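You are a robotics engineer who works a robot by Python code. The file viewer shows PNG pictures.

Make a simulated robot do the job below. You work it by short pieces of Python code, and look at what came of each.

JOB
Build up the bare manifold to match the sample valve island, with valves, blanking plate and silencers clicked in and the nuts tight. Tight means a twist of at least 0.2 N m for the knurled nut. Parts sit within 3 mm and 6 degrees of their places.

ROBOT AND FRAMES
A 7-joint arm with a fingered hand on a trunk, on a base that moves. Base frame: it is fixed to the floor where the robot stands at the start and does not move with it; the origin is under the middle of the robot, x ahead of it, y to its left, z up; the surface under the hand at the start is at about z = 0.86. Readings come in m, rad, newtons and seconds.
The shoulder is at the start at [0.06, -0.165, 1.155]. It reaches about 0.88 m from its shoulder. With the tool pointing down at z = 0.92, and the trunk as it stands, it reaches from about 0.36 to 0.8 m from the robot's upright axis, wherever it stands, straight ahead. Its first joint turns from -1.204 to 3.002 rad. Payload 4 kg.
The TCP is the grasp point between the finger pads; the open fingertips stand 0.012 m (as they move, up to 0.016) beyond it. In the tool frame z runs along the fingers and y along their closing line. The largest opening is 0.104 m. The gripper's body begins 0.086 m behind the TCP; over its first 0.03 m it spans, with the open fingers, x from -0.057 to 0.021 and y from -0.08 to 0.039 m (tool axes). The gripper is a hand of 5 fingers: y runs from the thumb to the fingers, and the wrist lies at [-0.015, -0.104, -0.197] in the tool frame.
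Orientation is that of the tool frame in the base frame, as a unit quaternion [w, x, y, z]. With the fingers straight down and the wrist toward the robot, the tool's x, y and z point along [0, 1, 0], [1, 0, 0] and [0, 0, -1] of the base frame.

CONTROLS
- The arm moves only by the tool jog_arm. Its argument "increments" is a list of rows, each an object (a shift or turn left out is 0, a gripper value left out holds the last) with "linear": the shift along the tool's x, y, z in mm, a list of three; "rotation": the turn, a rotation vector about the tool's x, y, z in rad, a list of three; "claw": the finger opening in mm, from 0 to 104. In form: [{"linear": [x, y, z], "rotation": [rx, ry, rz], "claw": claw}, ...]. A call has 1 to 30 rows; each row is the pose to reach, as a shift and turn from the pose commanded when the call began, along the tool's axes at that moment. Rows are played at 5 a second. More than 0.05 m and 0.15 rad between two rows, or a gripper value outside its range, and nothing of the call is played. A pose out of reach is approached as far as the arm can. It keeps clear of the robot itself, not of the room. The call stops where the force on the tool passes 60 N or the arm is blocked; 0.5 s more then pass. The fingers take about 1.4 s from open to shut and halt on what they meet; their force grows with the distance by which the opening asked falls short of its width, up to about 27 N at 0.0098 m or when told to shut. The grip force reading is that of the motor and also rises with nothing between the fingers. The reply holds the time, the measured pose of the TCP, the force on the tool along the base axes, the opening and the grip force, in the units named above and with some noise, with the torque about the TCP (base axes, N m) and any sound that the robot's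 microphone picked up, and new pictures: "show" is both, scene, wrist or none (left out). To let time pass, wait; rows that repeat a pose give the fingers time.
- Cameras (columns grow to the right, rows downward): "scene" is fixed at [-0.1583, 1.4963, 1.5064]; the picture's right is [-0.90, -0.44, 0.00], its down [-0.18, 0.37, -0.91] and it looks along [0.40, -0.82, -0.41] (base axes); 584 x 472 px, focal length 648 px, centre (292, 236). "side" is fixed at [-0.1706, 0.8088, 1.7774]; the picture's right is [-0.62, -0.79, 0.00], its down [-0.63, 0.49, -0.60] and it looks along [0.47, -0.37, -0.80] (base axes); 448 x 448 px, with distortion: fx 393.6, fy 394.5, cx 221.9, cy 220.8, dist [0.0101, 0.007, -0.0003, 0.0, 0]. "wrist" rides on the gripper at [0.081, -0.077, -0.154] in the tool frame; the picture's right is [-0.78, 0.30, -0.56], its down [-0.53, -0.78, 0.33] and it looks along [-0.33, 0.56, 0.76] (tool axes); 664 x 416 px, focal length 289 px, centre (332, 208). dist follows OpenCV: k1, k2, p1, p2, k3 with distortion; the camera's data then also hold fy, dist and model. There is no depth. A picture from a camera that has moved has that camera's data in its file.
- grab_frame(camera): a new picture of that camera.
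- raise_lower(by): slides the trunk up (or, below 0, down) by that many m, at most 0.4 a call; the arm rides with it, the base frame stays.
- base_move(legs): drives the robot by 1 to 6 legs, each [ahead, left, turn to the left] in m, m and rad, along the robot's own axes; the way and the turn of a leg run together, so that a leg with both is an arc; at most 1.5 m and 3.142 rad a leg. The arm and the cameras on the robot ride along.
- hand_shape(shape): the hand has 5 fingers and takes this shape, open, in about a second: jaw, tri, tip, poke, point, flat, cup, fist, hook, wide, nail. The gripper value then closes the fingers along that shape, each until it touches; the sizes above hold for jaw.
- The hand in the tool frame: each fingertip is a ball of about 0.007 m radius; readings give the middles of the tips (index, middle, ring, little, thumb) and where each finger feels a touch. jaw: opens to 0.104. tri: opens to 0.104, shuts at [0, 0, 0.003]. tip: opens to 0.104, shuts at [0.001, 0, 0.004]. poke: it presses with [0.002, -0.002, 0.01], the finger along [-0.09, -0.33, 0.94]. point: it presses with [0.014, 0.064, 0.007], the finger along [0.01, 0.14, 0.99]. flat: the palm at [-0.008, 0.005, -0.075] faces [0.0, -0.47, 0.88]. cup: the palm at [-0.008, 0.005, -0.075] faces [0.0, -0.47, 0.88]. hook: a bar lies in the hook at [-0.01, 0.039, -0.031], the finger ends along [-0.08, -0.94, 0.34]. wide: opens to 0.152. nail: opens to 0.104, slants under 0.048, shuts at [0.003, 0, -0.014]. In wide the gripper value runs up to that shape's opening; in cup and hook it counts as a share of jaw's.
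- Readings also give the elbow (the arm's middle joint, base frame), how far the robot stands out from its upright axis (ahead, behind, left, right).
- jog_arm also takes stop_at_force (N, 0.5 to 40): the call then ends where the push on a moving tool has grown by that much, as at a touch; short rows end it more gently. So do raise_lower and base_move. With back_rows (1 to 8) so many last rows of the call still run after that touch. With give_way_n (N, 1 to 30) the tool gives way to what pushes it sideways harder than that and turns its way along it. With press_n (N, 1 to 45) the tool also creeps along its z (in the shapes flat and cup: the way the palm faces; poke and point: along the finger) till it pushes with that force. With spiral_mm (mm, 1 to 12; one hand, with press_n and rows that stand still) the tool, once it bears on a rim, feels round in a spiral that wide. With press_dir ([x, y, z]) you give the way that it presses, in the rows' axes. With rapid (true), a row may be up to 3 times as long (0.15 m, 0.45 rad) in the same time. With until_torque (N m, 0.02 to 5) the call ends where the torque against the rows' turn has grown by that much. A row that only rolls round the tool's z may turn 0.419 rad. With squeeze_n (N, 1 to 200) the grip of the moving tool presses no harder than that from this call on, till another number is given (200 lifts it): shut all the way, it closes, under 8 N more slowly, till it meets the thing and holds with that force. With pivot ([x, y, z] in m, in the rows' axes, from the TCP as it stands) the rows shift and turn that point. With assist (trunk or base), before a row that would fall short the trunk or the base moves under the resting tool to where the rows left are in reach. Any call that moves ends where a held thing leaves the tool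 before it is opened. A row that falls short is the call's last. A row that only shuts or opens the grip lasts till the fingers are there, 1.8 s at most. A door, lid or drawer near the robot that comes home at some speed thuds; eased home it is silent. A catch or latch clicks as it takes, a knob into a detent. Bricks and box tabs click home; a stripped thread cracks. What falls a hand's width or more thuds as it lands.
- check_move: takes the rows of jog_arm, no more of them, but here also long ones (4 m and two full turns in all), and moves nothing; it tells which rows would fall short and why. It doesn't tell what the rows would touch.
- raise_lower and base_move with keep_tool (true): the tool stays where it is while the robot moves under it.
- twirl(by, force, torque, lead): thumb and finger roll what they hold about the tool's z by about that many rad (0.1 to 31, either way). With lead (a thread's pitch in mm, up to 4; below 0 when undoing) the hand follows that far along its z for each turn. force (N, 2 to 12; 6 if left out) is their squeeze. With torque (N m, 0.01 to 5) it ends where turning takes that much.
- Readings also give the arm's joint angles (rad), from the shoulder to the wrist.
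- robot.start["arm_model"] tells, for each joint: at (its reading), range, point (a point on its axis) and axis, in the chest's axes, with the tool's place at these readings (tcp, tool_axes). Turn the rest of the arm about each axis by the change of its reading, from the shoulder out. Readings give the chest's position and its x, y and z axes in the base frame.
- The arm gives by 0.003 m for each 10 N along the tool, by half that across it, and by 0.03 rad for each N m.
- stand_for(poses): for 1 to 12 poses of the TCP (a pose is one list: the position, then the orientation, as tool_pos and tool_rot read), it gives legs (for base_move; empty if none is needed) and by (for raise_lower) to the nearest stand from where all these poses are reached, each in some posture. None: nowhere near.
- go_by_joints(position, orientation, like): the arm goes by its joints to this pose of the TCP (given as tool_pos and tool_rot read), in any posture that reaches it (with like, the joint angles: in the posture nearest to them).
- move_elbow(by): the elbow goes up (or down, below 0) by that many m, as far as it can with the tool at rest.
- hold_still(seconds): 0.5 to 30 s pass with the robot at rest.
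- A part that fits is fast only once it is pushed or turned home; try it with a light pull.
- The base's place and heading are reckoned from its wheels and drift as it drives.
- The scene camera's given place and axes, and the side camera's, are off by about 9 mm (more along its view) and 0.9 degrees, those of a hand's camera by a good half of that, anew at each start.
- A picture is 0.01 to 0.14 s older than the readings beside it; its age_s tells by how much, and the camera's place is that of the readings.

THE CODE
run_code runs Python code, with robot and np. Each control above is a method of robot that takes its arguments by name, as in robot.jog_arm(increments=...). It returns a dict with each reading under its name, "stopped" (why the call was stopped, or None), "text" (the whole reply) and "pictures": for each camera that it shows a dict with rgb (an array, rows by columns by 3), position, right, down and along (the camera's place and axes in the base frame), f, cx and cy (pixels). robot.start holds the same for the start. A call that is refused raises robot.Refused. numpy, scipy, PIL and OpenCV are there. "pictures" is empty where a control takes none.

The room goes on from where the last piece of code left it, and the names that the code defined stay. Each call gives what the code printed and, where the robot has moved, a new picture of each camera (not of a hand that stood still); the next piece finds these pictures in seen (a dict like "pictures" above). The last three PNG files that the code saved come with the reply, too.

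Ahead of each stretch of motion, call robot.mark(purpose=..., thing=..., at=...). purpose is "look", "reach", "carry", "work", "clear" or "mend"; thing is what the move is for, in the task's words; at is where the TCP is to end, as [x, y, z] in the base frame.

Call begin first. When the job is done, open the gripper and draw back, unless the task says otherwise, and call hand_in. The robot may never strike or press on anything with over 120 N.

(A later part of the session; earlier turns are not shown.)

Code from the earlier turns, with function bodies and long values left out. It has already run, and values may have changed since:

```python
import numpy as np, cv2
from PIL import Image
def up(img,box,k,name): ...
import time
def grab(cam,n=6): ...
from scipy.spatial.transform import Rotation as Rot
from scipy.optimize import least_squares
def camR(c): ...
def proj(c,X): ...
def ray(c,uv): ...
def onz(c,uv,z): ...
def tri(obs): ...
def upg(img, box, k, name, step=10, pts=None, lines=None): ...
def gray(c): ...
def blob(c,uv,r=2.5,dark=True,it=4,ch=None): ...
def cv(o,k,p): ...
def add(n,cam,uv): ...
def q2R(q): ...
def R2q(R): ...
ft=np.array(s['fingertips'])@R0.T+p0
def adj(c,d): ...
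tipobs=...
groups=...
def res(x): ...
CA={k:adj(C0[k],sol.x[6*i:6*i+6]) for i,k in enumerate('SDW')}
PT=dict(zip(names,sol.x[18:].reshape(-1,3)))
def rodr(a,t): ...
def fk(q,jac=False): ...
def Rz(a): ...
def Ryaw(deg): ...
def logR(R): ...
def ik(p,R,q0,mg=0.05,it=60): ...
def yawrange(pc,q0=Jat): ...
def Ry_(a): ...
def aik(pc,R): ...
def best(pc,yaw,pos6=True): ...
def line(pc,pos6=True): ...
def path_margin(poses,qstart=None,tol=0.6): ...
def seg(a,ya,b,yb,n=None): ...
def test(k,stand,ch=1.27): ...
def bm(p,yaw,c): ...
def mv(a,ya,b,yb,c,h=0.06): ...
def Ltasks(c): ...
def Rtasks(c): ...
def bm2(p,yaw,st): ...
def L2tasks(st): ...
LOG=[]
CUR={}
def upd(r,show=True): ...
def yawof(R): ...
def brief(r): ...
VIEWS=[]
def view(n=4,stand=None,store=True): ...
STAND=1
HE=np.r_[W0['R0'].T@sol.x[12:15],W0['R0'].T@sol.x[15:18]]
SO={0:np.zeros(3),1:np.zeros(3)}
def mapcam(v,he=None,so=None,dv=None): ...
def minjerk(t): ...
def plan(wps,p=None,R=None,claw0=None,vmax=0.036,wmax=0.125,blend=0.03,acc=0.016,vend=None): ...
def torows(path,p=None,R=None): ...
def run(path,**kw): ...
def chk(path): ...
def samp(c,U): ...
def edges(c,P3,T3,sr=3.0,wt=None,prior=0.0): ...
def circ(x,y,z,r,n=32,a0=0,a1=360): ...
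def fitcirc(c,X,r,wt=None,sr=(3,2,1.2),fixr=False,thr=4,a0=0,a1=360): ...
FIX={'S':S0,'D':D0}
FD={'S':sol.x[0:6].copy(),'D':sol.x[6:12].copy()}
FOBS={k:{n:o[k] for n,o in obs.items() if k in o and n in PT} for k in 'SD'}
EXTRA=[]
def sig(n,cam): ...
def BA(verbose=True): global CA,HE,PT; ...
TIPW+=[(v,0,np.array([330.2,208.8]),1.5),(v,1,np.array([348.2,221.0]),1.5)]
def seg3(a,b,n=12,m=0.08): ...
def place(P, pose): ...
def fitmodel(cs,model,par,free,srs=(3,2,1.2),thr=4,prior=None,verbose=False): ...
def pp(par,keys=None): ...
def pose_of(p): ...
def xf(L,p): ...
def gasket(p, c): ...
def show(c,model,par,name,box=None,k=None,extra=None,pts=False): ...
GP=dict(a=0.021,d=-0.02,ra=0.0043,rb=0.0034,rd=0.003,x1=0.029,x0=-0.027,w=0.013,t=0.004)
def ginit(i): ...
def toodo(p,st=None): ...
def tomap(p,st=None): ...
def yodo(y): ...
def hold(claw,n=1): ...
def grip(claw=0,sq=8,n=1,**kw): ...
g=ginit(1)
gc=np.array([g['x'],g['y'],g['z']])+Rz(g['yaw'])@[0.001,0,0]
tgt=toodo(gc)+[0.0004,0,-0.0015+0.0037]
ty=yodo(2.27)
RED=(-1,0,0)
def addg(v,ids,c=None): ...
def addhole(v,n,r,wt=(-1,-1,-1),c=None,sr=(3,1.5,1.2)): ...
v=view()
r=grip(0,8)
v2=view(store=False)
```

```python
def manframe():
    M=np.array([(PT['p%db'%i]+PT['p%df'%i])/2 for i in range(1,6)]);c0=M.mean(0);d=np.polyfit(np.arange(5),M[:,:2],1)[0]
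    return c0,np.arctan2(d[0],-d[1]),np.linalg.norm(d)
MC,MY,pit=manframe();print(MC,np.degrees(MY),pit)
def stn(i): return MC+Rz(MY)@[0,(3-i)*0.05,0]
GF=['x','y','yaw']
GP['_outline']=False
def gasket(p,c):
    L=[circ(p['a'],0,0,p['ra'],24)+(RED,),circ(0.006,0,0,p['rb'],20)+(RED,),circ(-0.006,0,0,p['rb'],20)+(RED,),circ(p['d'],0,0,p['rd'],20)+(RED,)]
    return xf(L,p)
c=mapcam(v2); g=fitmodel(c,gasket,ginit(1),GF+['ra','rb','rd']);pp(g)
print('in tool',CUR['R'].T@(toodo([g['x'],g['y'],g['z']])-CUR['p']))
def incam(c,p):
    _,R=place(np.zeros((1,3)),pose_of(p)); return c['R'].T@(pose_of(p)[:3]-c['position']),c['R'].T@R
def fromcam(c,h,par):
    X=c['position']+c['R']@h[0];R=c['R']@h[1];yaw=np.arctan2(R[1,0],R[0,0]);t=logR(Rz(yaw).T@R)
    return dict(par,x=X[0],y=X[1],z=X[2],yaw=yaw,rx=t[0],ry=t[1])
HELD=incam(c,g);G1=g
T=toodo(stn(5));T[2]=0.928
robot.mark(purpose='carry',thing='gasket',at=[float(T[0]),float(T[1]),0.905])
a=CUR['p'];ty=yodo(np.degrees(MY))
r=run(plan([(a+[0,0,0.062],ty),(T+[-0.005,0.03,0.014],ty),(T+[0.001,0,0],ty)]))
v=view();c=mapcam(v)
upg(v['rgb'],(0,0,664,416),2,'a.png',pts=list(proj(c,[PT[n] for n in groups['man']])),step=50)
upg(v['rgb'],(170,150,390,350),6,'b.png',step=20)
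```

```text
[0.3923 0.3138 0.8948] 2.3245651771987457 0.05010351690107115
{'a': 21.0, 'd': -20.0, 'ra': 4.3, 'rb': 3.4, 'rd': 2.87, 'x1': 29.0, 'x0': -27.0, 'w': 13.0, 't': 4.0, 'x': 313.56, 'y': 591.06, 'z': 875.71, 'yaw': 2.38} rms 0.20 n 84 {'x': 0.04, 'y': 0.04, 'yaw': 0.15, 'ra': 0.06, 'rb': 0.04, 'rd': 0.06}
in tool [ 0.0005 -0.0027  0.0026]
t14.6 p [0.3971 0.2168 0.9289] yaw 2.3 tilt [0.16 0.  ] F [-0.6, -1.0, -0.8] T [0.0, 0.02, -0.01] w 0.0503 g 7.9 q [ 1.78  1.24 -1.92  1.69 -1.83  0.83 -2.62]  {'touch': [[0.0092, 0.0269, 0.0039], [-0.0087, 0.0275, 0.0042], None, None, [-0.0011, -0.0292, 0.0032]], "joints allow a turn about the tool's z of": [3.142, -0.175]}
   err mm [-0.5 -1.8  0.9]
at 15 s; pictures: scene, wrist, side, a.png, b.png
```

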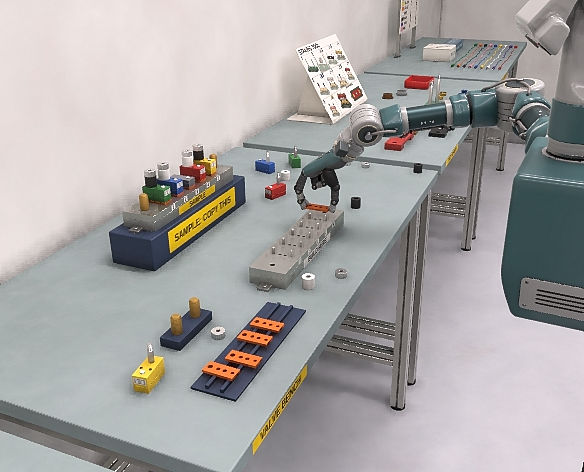

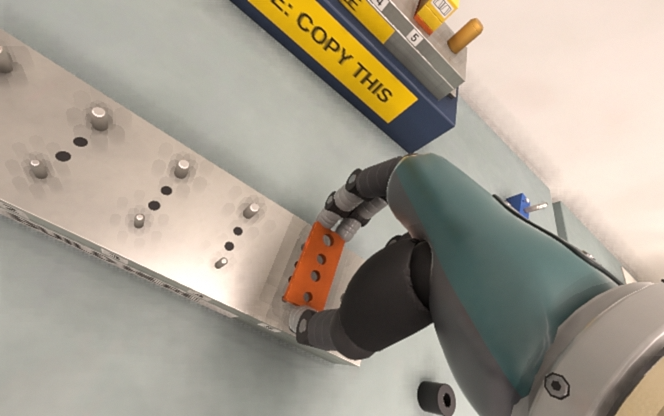

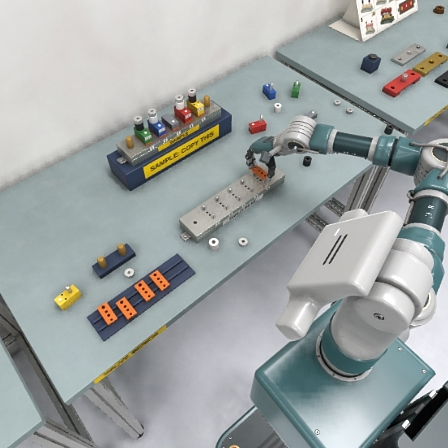

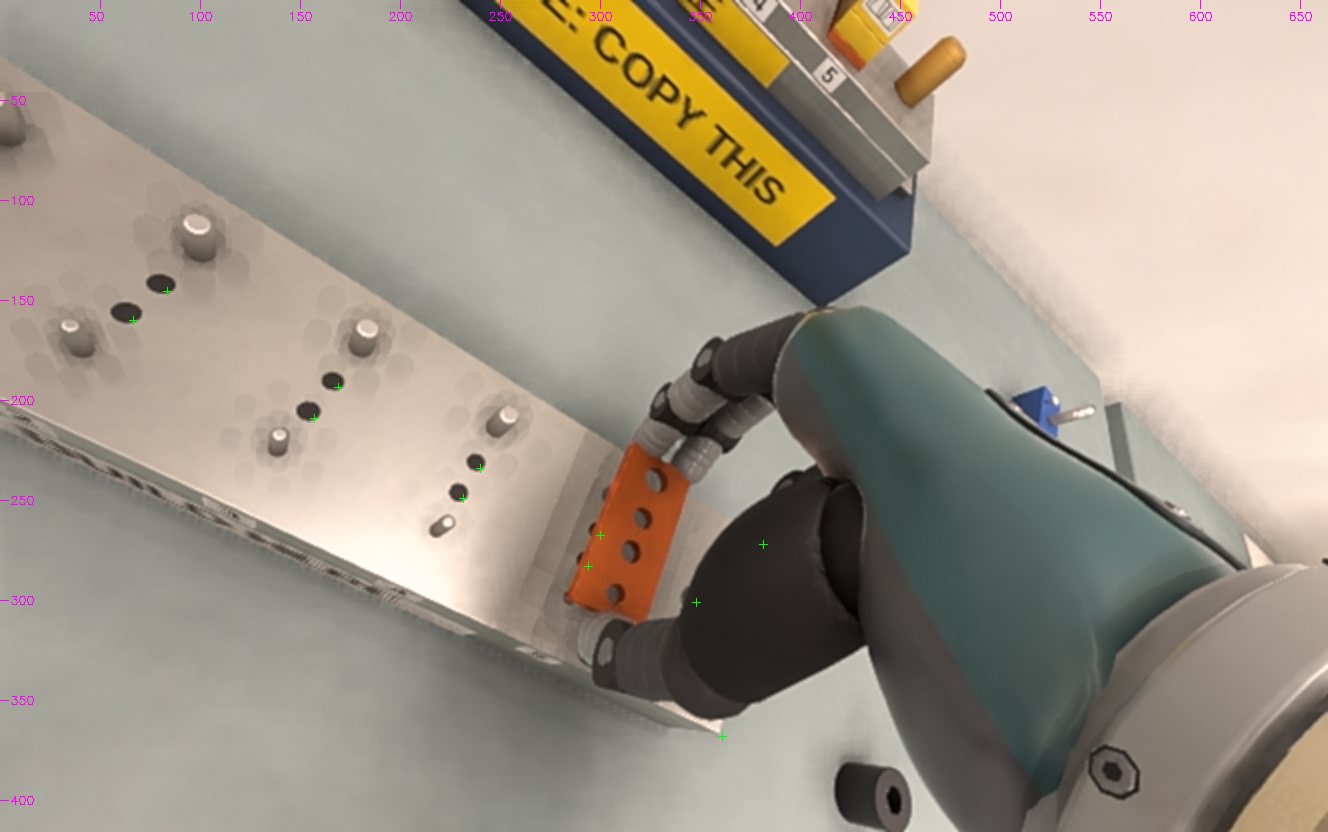

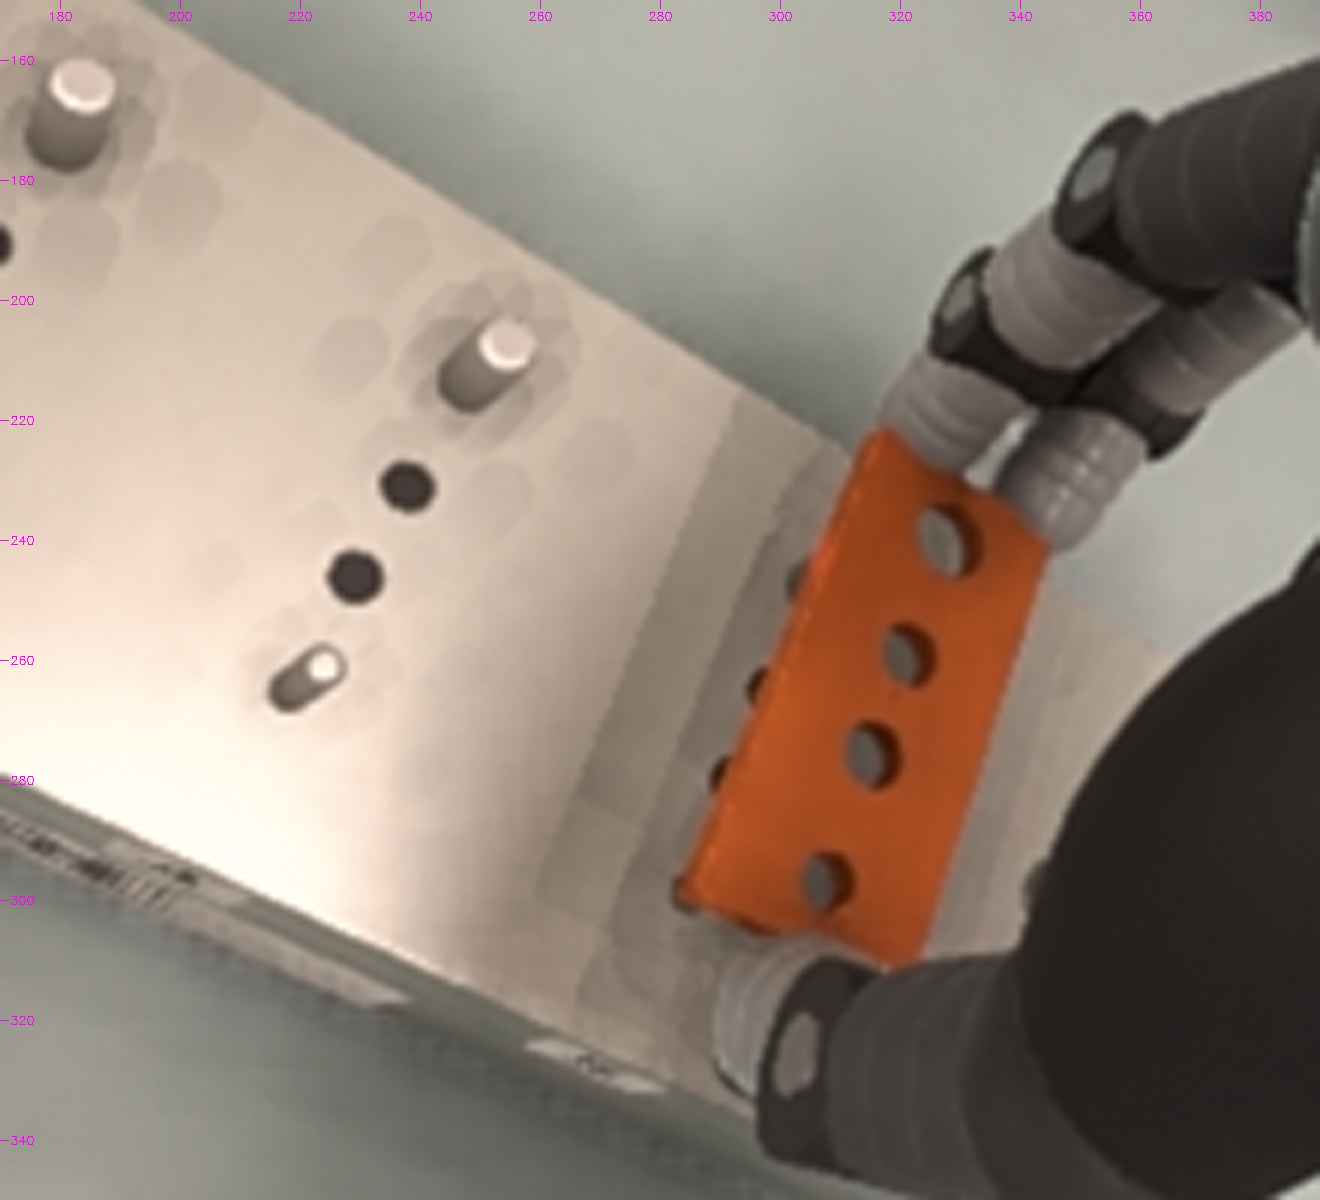

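```python
import inspect
DK=(-1,-1,-1);BR=(1,1,1)
for n in ['p2b','p2f','p3b','p3f','p4b','p4f']:
    uv=blob(v,proj(c,PT[n])[0]+[-2.7,-3.2],r=8 if n[1]=='2' else 6.5); X=onz(c,uv,PT[n][2]); f=fitcirc(c,X,0.003,wt=DK,sr=(2,1.2)); print(n,f,(f[0]-PT[n])*1000); v['obs'][n]=proj(c,f[0])[0]
f=fitcirc(c,onz(c,(447,399),PT['cbA'][2]),0.005,wt=DK,sr=(3,2,1.2));print(f,PT['cbA']); v['obs']['cbA']=proj(c,f[0])[0]
DVS=np.array([0.0007]*3+[0.0015]*3)
def BA(verbose=True,maxn=20):
    global HE,PT,CA
    from scipy.sparse import lil_matrix
    vs=[v for v in VIEWS if len(v['obs'])>0]; nms=list(PT); ix={n:i for i,n in enumerate(nms)}; sts=sorted(k for k in SO if k!=0)
    for v in vs: v.setdefault('dv',np.zeros(6))
    x0=np.r_[FD['S'],FD['D'],HE,np.ravel([SO[k] for k in sts]),np.ravel([v['dv'] for v in vs]),np.ravel([PT[n] for n in nms])]
    o1=12+len(HE);o2=o1+3*len(sts);o3=o2+6*len(vs)
    pre=[(np.array([ix[n] for n in v['obs']]),np.array(list(v['obs'].values())),np.array([sig(n,'W') for n in v['obs']])) for v in vs]
    pf={k:(np.array([ix[n] for n in FOBS[k]]),np.array(list(FOBS[k].values())),np.array([sig(n,k) for n in FOBS[k]])) for k in 'SD'}
    gi=[np.array([ix[n] for n in L if n in ix]) for L in groups.values()]
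    pcols=lambda I:list((o3+3*np.array(I)[:,None]+np.arange(3)).ravel())
    hec=list(range(12,o1))
    blocks=[]
    def getso(x,k): return np.zeros(3) if k==0 else x[o1+3*sts.index(k):o1+3*sts.index(k)+3]
    for i,k in enumerate('SD'):
        def fb(x,i=i,k=k):
            d=x[6*i:6*i+6];cc=adj(FIX[k],d);I,U,sg=pf[k];X=x[o3:].reshape(-1,3)
            return np.concatenate([d[:3]/0.006,d[3:]/0.009,((proj(cc,X[I])-U)/sg[:,None]).ravel()]+[(proj(cc,ft[j])[0]-uv)/1.0 for kk,j,uv in tipobs if kk==k])
        blocks.append((fb,list(range(6*i,6*i+6))+pcols(pf[k][0])))
    blocks.append((lambda x:np.r_[x[12:15]/0.0035,x[15:18]/0.006,x[18:o1]/0.005,x[o1:o2]/0.015],list(range(12,o2))))
    for j,v in enumerate(vs):
        def fb(x,j=j,v=v):
            dv=x[o2+6*j:o2+6*j+6];I,U,sg=pre[j];X=x[o3:].reshape(-1,3)
            return np.r_[dv/DVS,((proj(mapcam(v,x[12:o1],getso(x,v['stand']),dv),X[I])-U)/sg[:,None]).ravel()]
        sc=[] if v['stand']==0 else list(range(o1+3*sts.index(v['stand']),o1+3*sts.index(v['stand'])+3))
        blocks.append((fb,hec+sc+list(range(o2+6*j,o2+6*j+6))+pcols(pre[j][0])))
    def fb(x):
        r=[]
        for v,i,uv,sg in TIPW:
            cc={'f':v['f']*(1+(x[18] if len(HE)>6 else 0)),'cx':v['cx'],'cy':v['cy'],'position':CTp+CTR@x[12:15],'R':CTR@Rot.from_rotvec(x[15:18]).as_matrix()}
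            r.append((proj(cc,v['tips'][i])[0]-uv)/sg)
        return np.concatenate(r)
    blocks.append((fb,hec))
    for I in gi:
        blocks.append((lambda x,I=I:(x[o3+3*I+2]-x[o3+3*I+2].mean())/0.00015,list(o3+3*I+2)))
    for e,ns in EXTRA:
        I=np.array([ix[n] for n in ns]); blocks.append((lambda x,e=e,I=I:np.atleast_1d(e(x[o3:].reshape(-1,3)[I])),pcols(I)))
    f=lambda x:np.concatenate([b(x) for b,_ in blocks])
    def jac(x):
        Js=[]
        for b,cols in blocks:
            r0=b(x);J=np.zeros((len(r0),len(x)))
            for k in set(cols):
                y=x.copy();y[k]+=1e-6;J[:,k]=(b(y)-r0)/1e-6
            Js.append(J)
        return np.vstack(Js)
    so_=least_squares(f,x0,jac=jac,x_scale=1e-3,loss='soft_l1',f_scale=2.0,max_nfev=maxn,ftol=1e-5);x=so_.x
    FD['S']=x[:6];FD['D']=x[6:12];HE=x[12:o1]
    for i,k in enumerate(sts): SO[k]=x[o1+3*i:o1+3*i+3]
    for j,v in enumerate(vs): v['dv']=x[o2+6*j:o2+6*j+6]
    PT=dict(zip(nms,x[o3:].reshape(-1,3)));CA={k:adj(FIX[k],FD[k]) for k in 'SD'}
    if verbose:
        try: sd=np.sqrt(np.diag(np.linalg.inv(so_.jac.T@so_.jac)))
        except Exception: sd=x*0
        print('cost',round(2*so_.cost),'dof',len(so_.fun)-len(x),'HE',np.round(HE*1000,1),'+-',np.round(sd[12:o1]*1000,1));print('SO',{k:np.round(a*1000,1) for k,a in SO.items()})
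        print('rms',[round(float(np.sqrt(np.mean((proj(mapcam(v,dv=v['dv']),[PT[n] for n in v['obs']])-np.array(list(v['obs'].values())))**2))),2) for v in vs])
        print('dv',[np.round(v['dv']*1000,1).tolist() for v in vs[-4:]])
        print('z',{g:round(float(np.mean([PT[n][2] for n in L if n in PT])),4) for g,L in groups.items()})
allv=VIEWS+[v2]
CTp=np.mean([w['tR'].T@(w['p0']-w['tp']) for w in allv],0);CTR=Rot.from_matrix([w['tR'].T@w['R0'] for w in allv]).mean().as_matrix();print(CTp,CTR.T, v['tR'].T@(v['p0']-v['tp']))
CTp=np.array([0.0812,-0.0773,-0.1542])
# the ports lie on a regular grid (pitch 50 mm, 12 mm apart)
PN=['p%d%s'%(i,k) for i in range(1,6) for k in 'bf']; PG=np.array([[0.006*(1 if k=='b' else -1),(3-i)*0.05] for i in range(1,6) for k in 'bf'])
def rigid2(A,B):
    a=A-A.mean(0);b=B-B.mean(0);th=np.arctan2((a[:,0]*b[:,1]-a[:,1]*b[:,0]).sum(),(a*b).sum());return a@Rz(th)[:2,:2].T+B.mean(0),th
EXTRA[:]=[(lambda X:((rigid2(PG,X[:,:2])[0]-X[:,:2])/0.0001).ravel(),PN)]
t=time.time();BA();print(time.time()-t)
MC,MY,pit=manframe();print(MC,np.degrees(MY),pit)
for n in('hL','hR','mBL','mFL','mFR','mBR'): print(n,Rz(MY).T@(PT[n]-MC))
```

```text
p2b (array([0.3972, 0.3664, 0.8948]), np.float64(0.0030833545406913332), np.float64(0.06866331110647743), np.float64(1.0)) [0.9187 2.4555 0.    ]
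p2f (array([0.3851, 0.3659, 0.8949]), np.float64(0.0030928087217519983), np.float64(0.0764139335155236), np.float64(1.0)) [0.7955 2.2606 0.    ]
p3b (array([0.3992, 0.3163, 0.8949]), np.float64(0.0030238707468110853), np.float64(0.05328176073803174), np.float64(1.0)) [0.8797 2.1942 0.    ]
p3f (array([0.3872, 0.3158, 0.8948]), np.float64(0.0030462428448516953), np.float64(0.06476779999564784), np.float64(1.0)) [0.901 2.283 0.   ]
p4b (array([0.4013, 0.266 , 0.8948]), np.float64(0.0030023358563442677), np.float64(0.0822136036329216), np.float64(1.0)) [0.9255 2.0014 0.    ]
p4f (array([0.3892, 0.2656, 0.8948]), np.float64(0.002981146373838294), np.float64(0.059610846942156966), np.float64(1.0)) [0.8031 2.0427 0.    ]
(array([0.3734, 0.0246, 0.8833]), np.float64(0.005123180548816591), np.float64(0.18939064351253726), np.float64(1.0)) [0.3728 0.0234 0.8833]
[ 0.0812 -0.0774 -0.1545] [[-0.776   0.2957 -0.5571]
 [-0.535  -0.7764  0.3331]
 [-0.3341  0.5565  0.7607]] [ 0.0818 -0.0763 -0.155 ]
cost 56 dof 333 HE [ 5.5 -1.7  2.   2.6 -1.7  3.4] +- [0.7 0.8 1.6 2.  2.  2.2]
SO {0: array([0., 0., 0.]), 1: array([-1.2, -6.5, -2.4])}
rms [0.09, 0.1, 0.04, 0.04, 0.02]
dv [[0.3, -0.2, -0.1, -0.2, -0.5, -0.3], [-0.4, 0.6, 0.5, 0.6, 0.0, 0.3], [0.3, 0.1, -0.1, 0.0, 0.2, 0.1], [-0.2, -0.5, -0.2, -0.0, 0.0, 0.4]]
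z {'man': 0.8955, 'gas': 0.8762, 'nut': 0.8711, 'coil': 0.8841, 'dot': 0.8914, 'st': 0.9242, 'tray': 0.8634, 'sil': 0.9119}
2.9776771068573
[0.3915 0.3138 0.8955] 2.4163616152092486 0.0499998126230667
hL [ 0.0004  0.1483 -0.    ]
hR [ 0.0015 -0.1484 -0.0001]
mBL [ 0.0395  0.1747 -0.    ]
mFL [-0.0402  0.1737 -0.    ]
mFR [-0.0384 -0.1745 -0.    ]
mBR [ 0.0402 -0.1745 -0.    ]
at 15 s; pictures: none, as the robot has not moved
```

```python
c=mapcam(v,dv=v['dv'])
def cylsil(c,x,y,z0,z1,r,n=8,wt=None):
    d=np.array([x,y])-c['position'][:2];D=np.linalg.norm(d);d/=D;t=np.array([-d[1],d[0]]);k=r/D
    out=[]
    for sg in(1,-1):
        q=np.array([x,y])+r*(sg*t*np.sqrt(1-k*k)-d*k)
        out.append((seg3([*q,z0],[*q,z1],n,0.05) if sg<0 else seg3([*q,z1],[*q,z0],n,0.05))+(wt,))
    return out
def camaz(c,x,y):
    d=c['position'][:2]-[x,y];return np.degrees(np.arctan2(d[1],d[0]))
def dowel(p,c):
    az=camaz(c,p['x'],p['y'])
    return [circ(p['x'],p['y'],p['z'],p['r'],12,az-75,az+75)+(DK,)]+cylsil(c,p['x'],p['y'],p['z']+0.001,p['z']+p['h']-0.004,p['r'],6,DK)+[circ(p['x'],p['y'],p['z']+p['h'],p['rt'],16,az-110,az+110)+(BR,)]
ims=[]
for i in (2,3,4):
    for off,r_,rt in((0.021,0.0035,0.0027),(-0.02,0.0023,0.0015)):
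        X=stn(i)+Rz(MY)@[off,0,0]
        d=fitmodel(c,dowel,dict(x=X[0],y=X[1],z=X[2],r=r_,rt=rt,h=0.014),['x','y','r','rt','h']);pp(d,['r','rt','h']);print('   ',Rz(MY).T@([d['x'],d['y'],d['z']]-stn(i))*1000)
        u=proj(c,X+[0,0,0.006])[0];ims.append(show(c,dowel,d,None,box=(int(u[0])-18,int(u[1])-18,int(u[0])+18,int(u[1])+18),k=9))
Image.fromarray(np.vstack([np.hstack(ims[0::2]),np.hstack(ims[1::2])])).save('a.png')
c2=mapcam(v2,dv=VIEWS[3]['dv']); g=fitmodel(c2,gasket,ginit(1),GF);HELD=incam(c2,g);pp(g,GF+['z'])
g0=fromcam(c,HELD,GP);pp(g0,GF+['z','rx','ry'])
def gasketH(p,c):
    L=[circ(p['a'],0,0,p['ra'],24)+(RED,),circ(0.006,0,0,p['rb'],20)+(RED,),circ(-0.006,0,0,p['rb'],20)+(RED,),circ(p['d'],0,0,p['rd'],20)+(RED,)]
    return xf(L,p)
g=fitmodel(c,gasket,g0,GF);pp(g,GF+['z','rx','ry']);show(c,gasket,g,'b.png',pts=True)
print('offset in manifold frame',Rz(MY).T@([g['x'],g['y'],g['z']]-stn(5))*1000,np.degrees(g['yaw']-MY))
```

```text
{'r': 3.88, 'rt': 2.91, 'h': 13.07} rms 0.17 n 37 {'x': 0.09, 'y': 0.08, 'r': 0.06, 'rt': 0.06, 'h': 0.22}
    [20.9719  0.0547  0.    ]
{'r': 2.45, 'rt': 1.45, 'h': 13.16} rms 0.20 n 36 {'x': 0.07, 'y': 0.09, 'r': 0.06, 'rt': 0.05, 'h': 0.25}
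    [-19.9851   0.0898   0.    ]
{'r': 3.75, 'rt': 2.88, 'h': 12.93} rms 0.10 n 40 {'x': 0.11, 'y': 0.05, 'r': 0.06, 'rt': 0.06, 'h': 0.28}
    [20.9918  0.0369  0.    ]
{'r': 2.35, 'rt': 1.43, 'h': 12.53} rms 0.07 n 40 {'x': 0.08, 'y': 0.05, 'r': 0.04, 'rt': 0.05, 'h': 0.37}
    [-19.9311   0.0714   0.    ]
{'r': 3.8, 'rt': 2.82, 'h': 12.47} rms 0.11 n 40 {'x': 0.12, 'y': 0.05, 'r': 0.06, 'rt': 0.07, 'h': 0.32}
    [21.079  -0.0351  0.    ]
{'r': 2.26, 'rt': 1.23, 'h': 12.38} rms 0.08 n 40 {'x': 0.1, 'y': 0.05, 'r': 0.05, 'rt': 0.06, 'h': 0.44}
    [-19.9659  -0.0007   0.    ]
{'x': 312.85, 'y': 589.95, 'z': 876.22, 'yaw': 2.49} rms 0.15 n 84 {'x': 0.04, 'y': 0.04, 'yaw': 0.16}
{'x': 394.63, 'y': 212.34, 'z': 926.69, 'yaw': 2.07, 'rx': 0.14, 'ry': 0.09} rms 0.00 n 0 {}
{'x': 394.52, 'y': 212.42, 'z': 926.69, 'yaw': 1.95, 'rx': 0.14, 'ry': 0.09} rms 0.15 n 83 {'x': 0.04, 'y': 0.04, 'yaw': 0.16}
offset in manifold frame [-1.2717 -1.4679 31.1462] -0.46435517942809307
at 15 s; pictures: a.png, b.png
```

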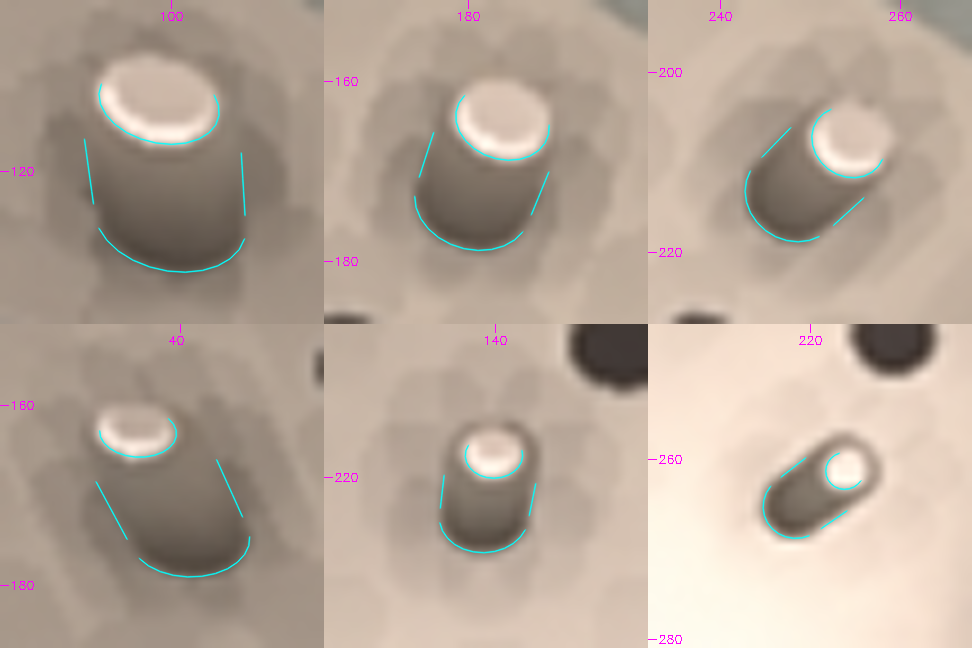

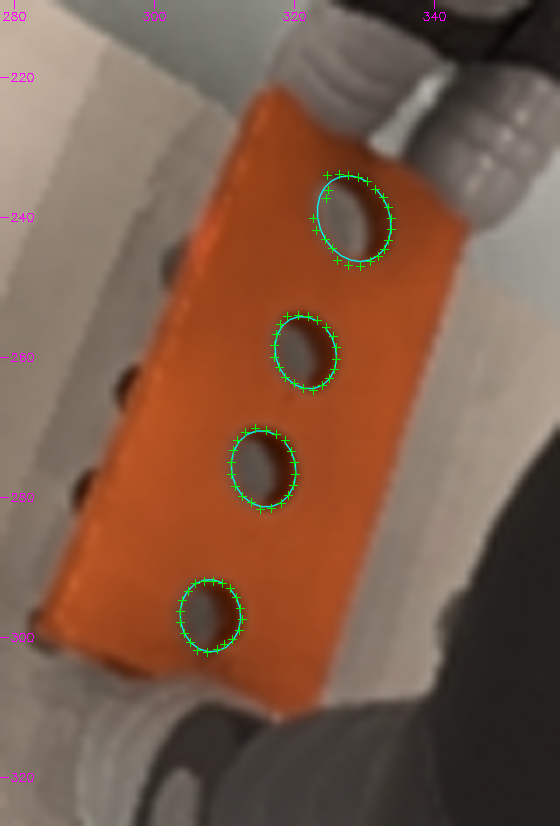

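```python
def relrows(dp,dyaw=0,n=3,claw=None,lead=None,tilt=None):
    """dp in odometry axes; lateral part is finished within the first `lead` rows"""
    R=CUR['R'];rows=[];dp=np.array(dp,float);lead=lead or n
    for i in range(1,n+1):
        a=minjerk(min(1,i/lead)) if lead>2 else min(1,i/lead);b=minjerk(i/n) if n>2 else i/n
        w=np.array([0,0,np.radians(dyaw)])+(0 if tilt is None else np.array(tilt))
        d={'linear':[float(x) for x in R.T@(dp*[a,a,b])*1000],'rotation':[float(x) for x in R.T@w*a]}
        if claw is not None: d['claw']=claw
        rows.append(d)
    return rows
def rel(dp,dyaw=0,n=3,claw=None,lead=None,tilt=None,**kw):
    a=CUR['p'].copy();y=yawof(CUR['R']);r=upd(robot.jog_arm(increments=relrows(dp,dyaw,n,claw,lead,tilt),**kw))
    CUR['yaw']+=(yawof(CUR['R'])-y+180)%360-180
    if claw is not None: CUR['claw']=claw
    print('   asked',np.round(np.array(dp)*1000,1),'moved',np.round((CUR['p']-a)*1000,1));return r
LMR={}  # landmark -> (radius, polarity)
for n in PN: LMR[n]=(0.003,DK)
def solvedv(v):
    ns=list(v['obs']);X=np.array([PT[n] for n in ns]);U=np.array([v['obs'][n] for n in ns])
    f=lambda d:np.r_[d/DVS/1.5,((proj(mapcam(v,dv=d),X)-U)/0.15).ravel()]
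    so=least_squares(f,v.get('dv',np.zeros(6)),x_scale=1e-3,loss='soft_l1',f_scale=2);v['dv']=so.x
    return np.sqrt(np.mean(so.fun[6:]**2))*0.15
def localize(v,ns,rng=7,verbose=True):
    c=mapcam(v);H,Wd=c['avg'].shape[:2]
    ns=[n for n in ns if 10<proj(c,PT[n])[0,0]<Wd-10 and 10<proj(c,PT[n])[0,1]<H-10]
    best_=None
    oo=np.arange(-rng,rng+0.1,1.0);O=np.stack(np.meshgrid(oo,oo),-1).reshape(-1,2);sc=np.zeros(len(O))
    for n in ns:
        r,wt=LMR[n];ui=proj(c,circ(*PT[n],r*0.65,12)[0]);uo=proj(c,circ(*PT[n],r*1.35,12)[0])
        d=(samp(c,uo[None]+O[:,None])-samp(c,ui[None]+O[:,None]))@(-np.array(wt,float))/np.abs(wt).sum()
        sc+=np.clip(d,-60,60).mean(1)
    o=O[sc.argmax()];v['obs']={}
    for it in range(2):
        for n in ns:
            r,wt=LMR[n];X=onz(c,proj(c,PT[n])[0]+o,PT[n][2]) if it==0 else PT[n]
            f=fitcirc(c,X,r,wt=wt,sr=(2,1.2))
            if f and f[2]<0.22 and f[3]>0.85 and abs(f[1]/r-1)<0.2: v['obs'][n]=proj(c,f[0])[0]
            else: v['obs'].pop(n,None)
        e=solvedv(v);c=mapcam(v,dv=v['dv'])
    if verbose: print('loc',list(v['obs']),'rms %.2f'%e,'dv',np.round(v['dv']*1000,1))
    return c
def offs(g,X,yaw=None):
    d=np.array([g['x'],g['y'],g['z']])-X;dy=np.degrees((g['yaw']-(MY if yaw is None else yaw)+np.pi)%(2*np.pi)-np.pi)
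    print('   off mm',np.round(d*1000,2),'yaw %.2f'%dy,'tilt',np.round(np.degrees([g.get('rx',0),g.get('ry',0)]),1),'rms %.2f n %d'%(g.get('_rms',0),g.get('_n',0)));return d,dy
d,dy=offs(g,stn(5))
r=rel([-d[0],-d[1],0.0195-d[2]],-dy,n=4,lead=3)
v=view();c=localize(v,PN[:8]);g=fitmodel(c,gasket,fromcam(c,HELD,GP),GF);d,dy=offs(g,stn(5))
upg(v['rgb'],(230,190,390,350),6,'b.png',step=20)
```

```text
off mm [-1.21 -1.52 31.15] yaw -0.46 tilt [0.1 0.1] rms 0.15 n 83
t15.7 p [0.3968 0.2194 0.9183] yaw 2.6 tilt [ 0.08 -0.08] F [0.1, -0.6, 0.6] T [-0.01, -0.04, 0.0] w 0.0503 g 7.9 q [ 1.76  1.24 -1.92  1.69 -1.85  0.81 -2.61]  {'touch': [[0.0097, 0.0267, 0.0036], [-0.008, 0.0274, 0.0037], None, None, [0.0001, -0.0291, 0.0022]], "joints allow a turn about the tool's z of": [3.142, -0.175]}
   asked [  1.2   1.5 -11.6] moved [ -0.3   2.6 -10.6]
loc ['p2b', 'p2f', 'p3b', 'p3f', 'p4b', 'p4f'] rms 0.04 dv [ 1.1 -1.1 -0.1 -0.8 -0.1  2.1]
   off mm [-1.06  0.76 19.4 ] yaw -0.14 tilt [0.1 0.1] rms 0.16 n 84
at 16 s; pictures: scene, wrist, side, b.png
```

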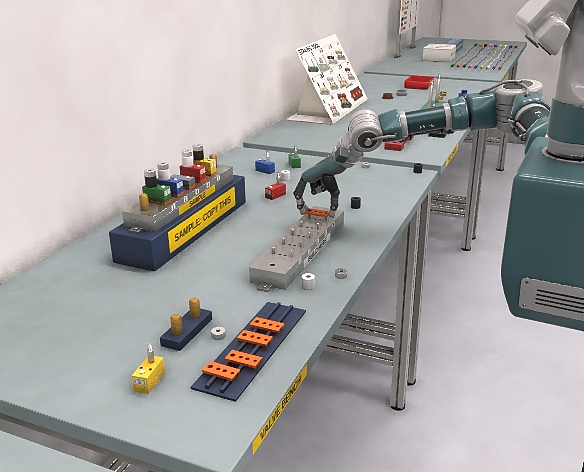

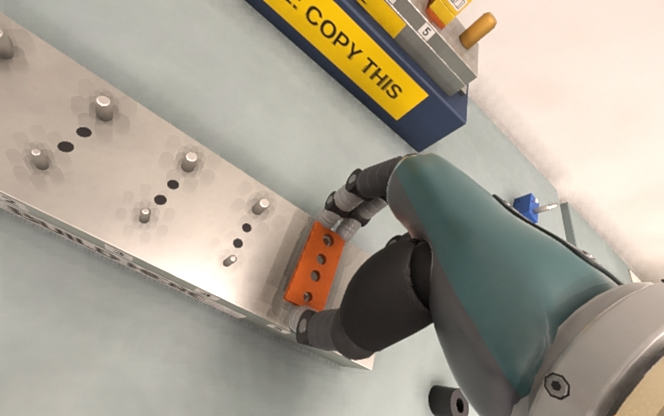

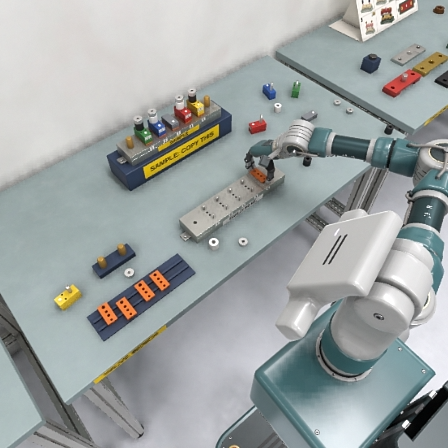

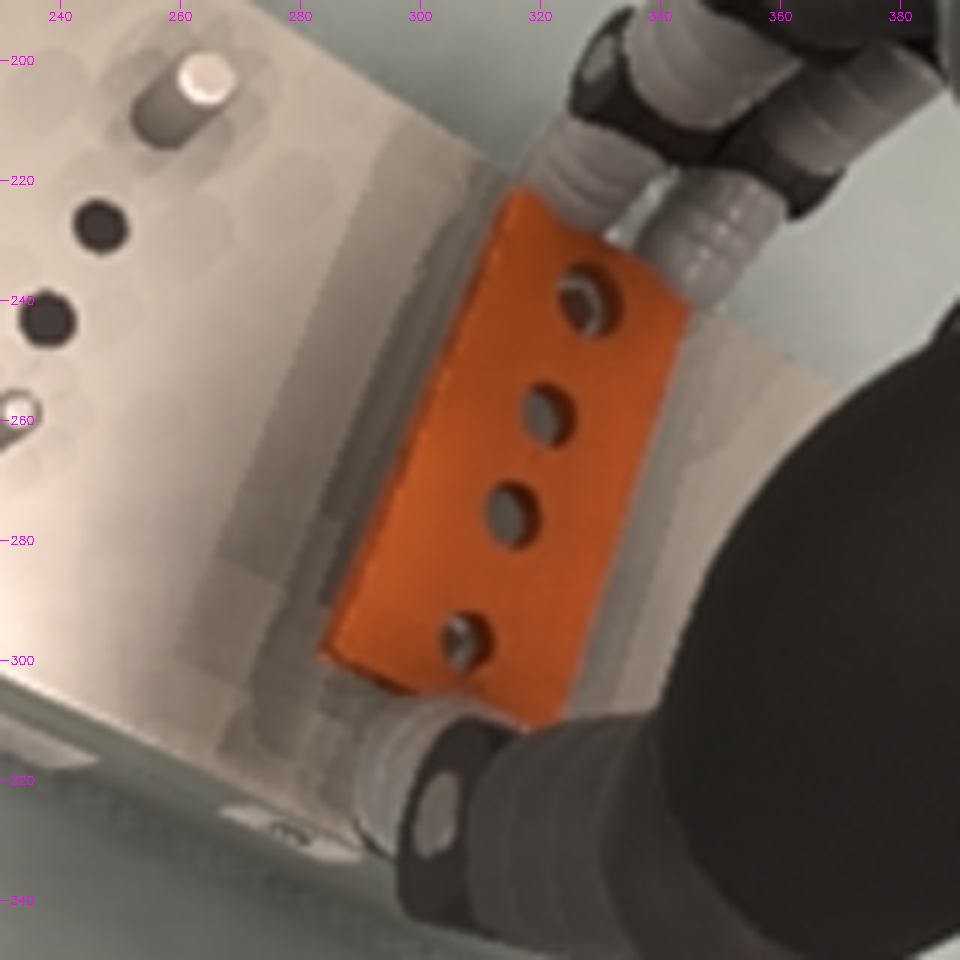

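```python
def down(dxy,dz,dyaw=0,F=3,n=5,lead=1,z1=0.0008,**kw):
    R=CUR['R'];rows=[]
    zs=np.r_[z1,np.linspace(z1,dz,n+1)[1:]]
    for z in zs: rows.append({'linear':[float(x) for x in R.T@[dxy[0],dxy[1],-z]*1000],'rotation':[float(x) for x in R.T@[0,0,np.radians(dyaw)]]})
    a=CUR['p'].copy();r=upd(robot.jog_arm(increments=rows,stop_at_force=F,**kw));print('   asked',np.round(np.r_[dxy,-dz]*1000,1),'moved',np.round((CUR['p']-a)*1000,1));return r
r=down(-d[:2]*0.9,0.0135,0,F=3,n=5)
v=view();c=localize(v,PN[:8]);g=fitmodel(c,gasket,fromcam(c,HELD,GP),GF);d,dy=offs(g,stn(5))
upg(v['rgb'],(230,190,390,350),6,'b.png',step=20)
```

```text
t17.6 p [0.3989 0.2168 0.9088] yaw 2.6 tilt [ 0.08 -0.08] F [0.2, 0.0, 0.2] T [0.0, -0.05, 0.01] w 0.0498 g 7.9 q [ 1.74  1.23 -1.92  1.68 -1.86  0.78 -2.61] STOP:stopped in row 6: the force on the tool changed by as much as was asked; the commanded pose now lies on the row's line, as far along as the tool got {'touch': [[0.0082, 0.0272, 0.0038], [-0.0085, 0.0271, 0.0047], None, None, [-0.0001, -0.0305, 0.0031]], "joints allow a turn about the tool's z of": [3.142, -0.175], 'stopped in row 6': "the force on the tool changed by as much as was asked; the commanded pose now lies on the row's line, as far along as the tool got"}
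   asked [  1.   -0.7 -13.5] moved [ 2.1 -2.6 -9.5]
loc ['p2b', 'p2f', 'p3b', 'p3f', 'p4b', 'p4f'] rms 0.03 dv [ 1.4 -0.3  1.3 -0.2 -0.   1.7]
   off mm [ 0.49 -0.19  9.78] yaw 0.42 tilt [0.2 0.1] rms 0.31 n 70
at 18 s; pictures: scene, wrist, side, b.png
```

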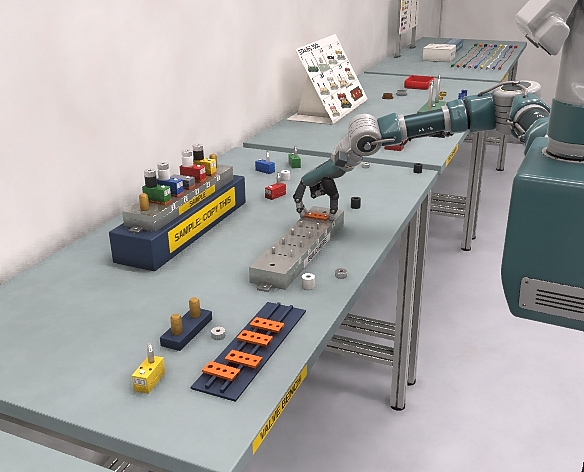

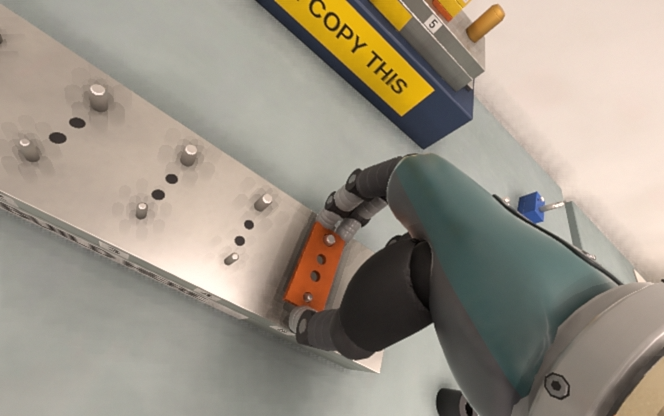

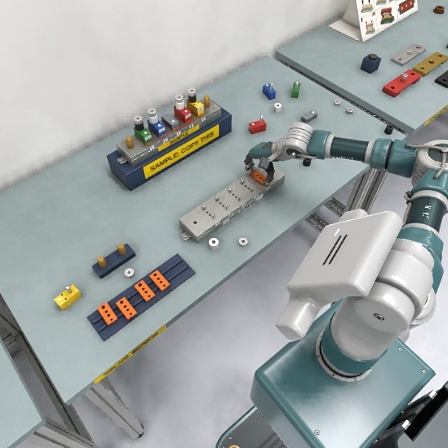

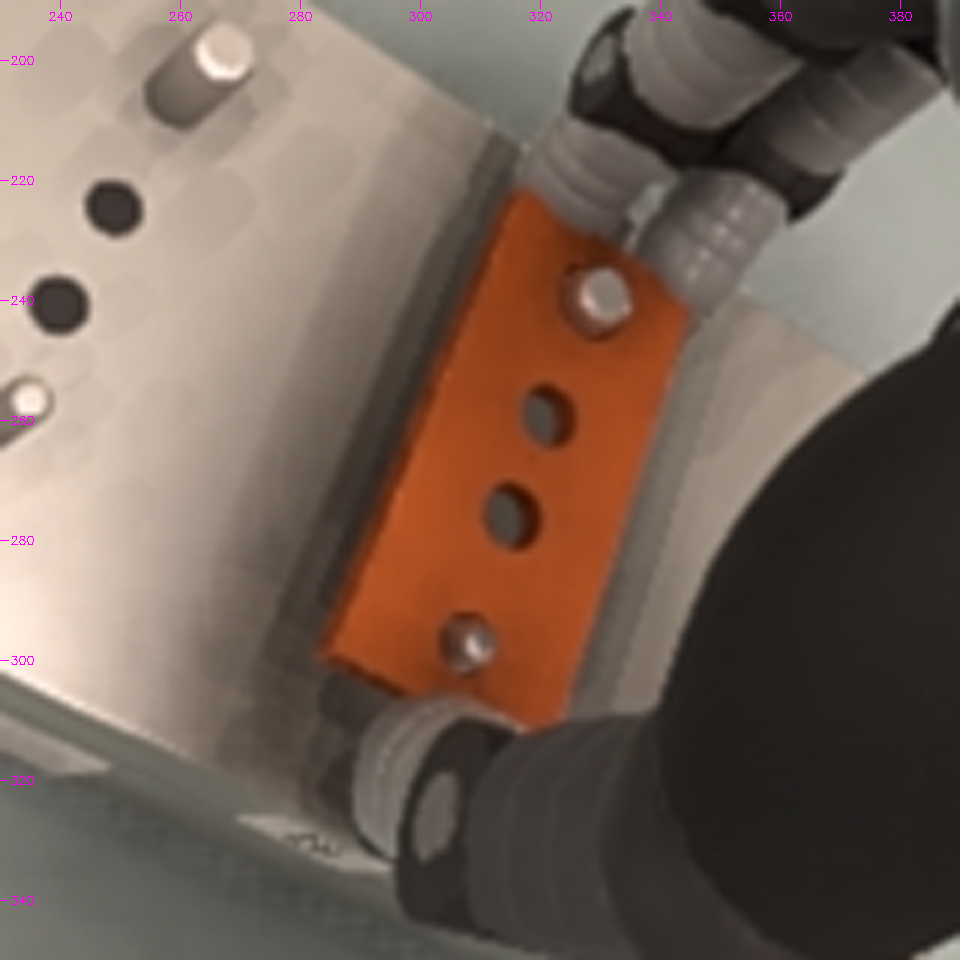

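```python
def opengrip(claw,n=1):
    r=upd(robot.jog_arm(increments=hold(claw,n)));CUR['claw']=claw;return r
robot.mark(purpose='clear',thing='gasket',at=[float(x) for x in CUR['p']+[0,0,0.03]])
r=opengrip(68)
v=view();c=localize(v,PN[:8])
def gasketO(p,c):
    # ports only plus the two far edges of the top face
    L=[circ(0.006,0,0,p['rb'],20)+(RED,),circ(-0.006,0,0,p['rb'],20)+(RED,)]
    return xf(L,p)
X=stn(5);g=fitmodel(c,gasketO,dict(GP,x=X[0],y=X[1],z=X[2]+0.004,yaw=MY),['x','y'],srs=(4,2,1.2));d,dy=offs(g,stn(5))
def boxlines(p,x0,x1,w,z0,z1):
    L=[]
    for z in(z0,z1): L.append(np.array([[x0,-w,z],[x1,-w,z],[x1,w,z],[x0,w,z],[x0,-w,z]]))
    return [place(P,pose_of(p))[0] for P in L]
show(c,gasket,dict(GP,x=X[0],y=X[1],z=X[2]+0.004,yaw=MY),'b.png',extra=boxlines(dict(x=X[0],y=X[1],z=X[2],yaw=MY),-0.027,0.029,0.013,0,0.004))
```

```text
t19.7 p [0.3979 0.2181 0.9076] yaw 2.6 tilt [0.08 0.08] F [-0.5, 0.4, 0.3] T [0.05, -0.02, -0.01] w 0.0684 g 0.1 q [ 1.74  1.23 -1.92  1.68 -1.86  0.79 -2.61]  {'mean force': [0.0, -0.03, 0.11], "joints allow a turn about the tool's z of": [3.142, -0.175]}
loc ['p2b', 'p2f', 'p3b', 'p3f', 'p4b', 'p4f'] rms 0.03 dv [ 2.7 -0.3  1.2 -0.3 -0.   1.7]
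   off mm [-0.03 -0.82  4.  ] yaw 0.00 tilt [0. 0.] rms 0.08 n 40
at 20 s; pictures: scene, wrist, side, b.png
```

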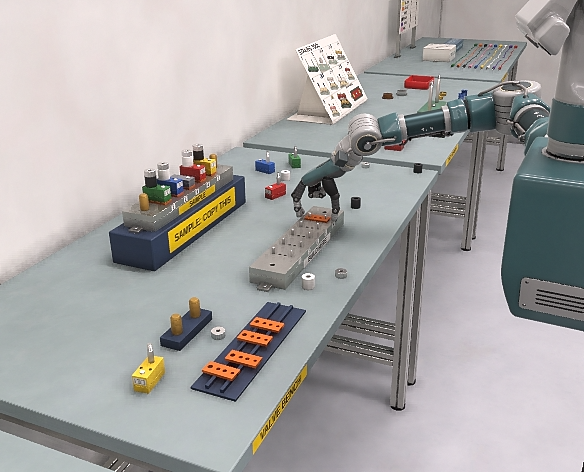

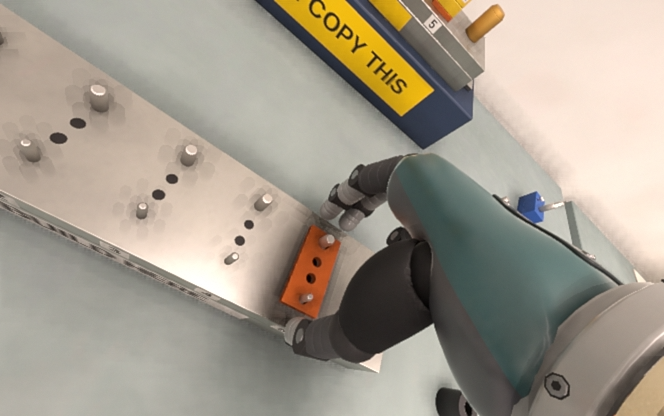

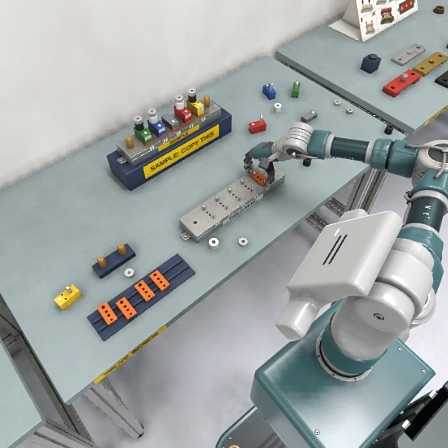

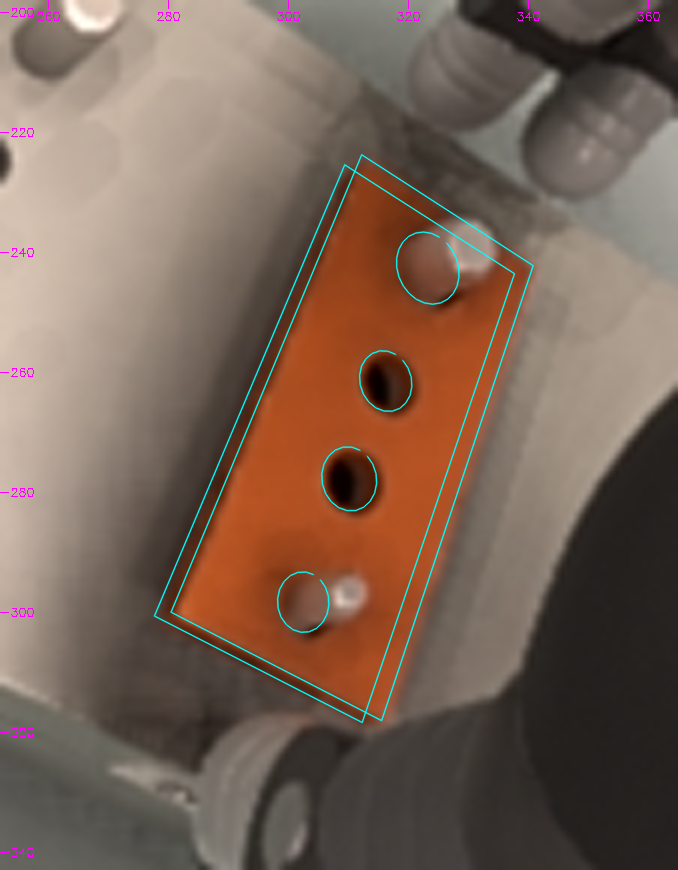

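```python
def toolfrom(c):
    Rm=CTR@Rot.from_rotvec(HE[3:6]).as_matrix();pm=CTp+CTR@HE[:3]
    R=c['R']@Rm.T;p=c['position']-R@pm;return p,R
def settrue(c):
    p,R=toolfrom(c);p=toodo(p);R=Rz(SO[STAND][2]).T@R
    print('   true-reading',np.round((p-CUR['p'])*1000,1));CUR['p']=p;CUR['R']=R
for n in PT:
    if n[0]=='g' and len(n)==3: LMR[n]=({'a':0.0043,'b':0.0034,'c':0.0034,'d':0.003}[n[2]],RED)
LMR['nB']=(0.004,DK);LMR['nA']=(0.004,DK);LMR['cwA']=(0.0051,DK)
def gl(ids): return ['g%d%s'%(i,k) for i in ids for k in 'abcd']
def pick_gasket(i,rest):
    global HELD,v,c,g
    g=ginit(i);gc=np.array([g['x'],g['y'],g['z']])+Rz(g['yaw'])@[0.001,0,0]
    T=toodo(gc)+[0.001,0,0.0018];ty=yodo(2.4);a=CUR['p']
    robot.mark(purpose='reach',thing='gasket',at=[float(x) for x in T])
    r=run(plan([(np.r_[a[:2],0.945],ty,68),(np.r_[T[:2],0.935],ty,68),(T,ty,68)],blend=0.025))
    r=grip(0,8)
    v=view();c=localize(v,gl(rest)+['nB']);g=fitmodel(c,gasket,ginit(i),GF,srs=(4,2,1.2));pp(g,GF);HELD=incam(c,g);settrue(c)
    print('in tool',CUR['R'].T@(toodo([g['x'],g['y'],g['z']])-CUR['p']))
    upg(v['rgb'],(230,190,390,350),5,'a.png',step=20)
settrue(c)
pick_gasket(2,[3,4,5])
```

```text
true-reading [1.4 0.2 0.8]
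t23.4 p [0.3084 0.6415 0.8767] yaw 2.3 tilt [0.08 0.08] F [-0.1, 0.8, 0.9] T [0.01, -0.04, 0.02] w 0.0683 g 0.0 q [ 1.61  0.32 -1.87  1.95 -2.31  1.36 -1.39]  {'touch': [None, [-0.0081, 0.0414, 0.0113], None, None, None], "joints allow a turn about the tool's z of": [4.887, -1.047]}
   err mm [-0.3  0.6 -1.3]
t24.3 p [0.3084 0.6417 0.8769] yaw 2.3 tilt [0.08 0.08] F [0.5, -0.2, 1.0] T [0.02, -0.03, -0.02] w 0.0626 g 8.0 q [ 1.61  0.32 -1.87  1.95 -2.31  1.36 -1.39]  {'mean force': [0.87, 0.31, 0.94], 'touch': [[0.0122, 0.0393, 0.0108], [-0.0064, 0.0405, 0.0105], None, None, [-0.0044, -0.0387, 0.0103]], "joints allow a turn about the tool's z of": [4.887, -1.047]}
   tips [[0.0071, 0.038, 0.0035], [-0.0093, 0.0413, 0.0041], [-0.0245, -0.0067, -0.0557], [-0.0361, -0.0088, -0.0615], [0.0007, -0.0363, 0.0032]] {'touch': [[0.0122, 0.0393, 0.0108], [-0.0064, 0.0405, 0.0105], None, None, [-0.0044, -0.0387, 0.0103]]}
loc ['g3a', 'g3b', 'g3c', 'g3d', 'g4a', 'g4b', 'g4c', 'g4d', 'g5a', 'g5b', 'g5c', 'g5d', 'nB'] rms 0.12 dv [-2.1 -0.4 -0.6  1.3 -0.7  2.6]
{'x': 306.24, 'y': 634.5, 'yaw': 2.57} rms 0.14 n 84 {'x': 0.04, 'y': 0.04, 'yaw': 0.14}
   true-reading [-0.6 -0.4 -1.4]
in tool [-0.0005 -0.0012 -0.0007]
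at 24 s; pictures: scene, wrist, side, a.png
```

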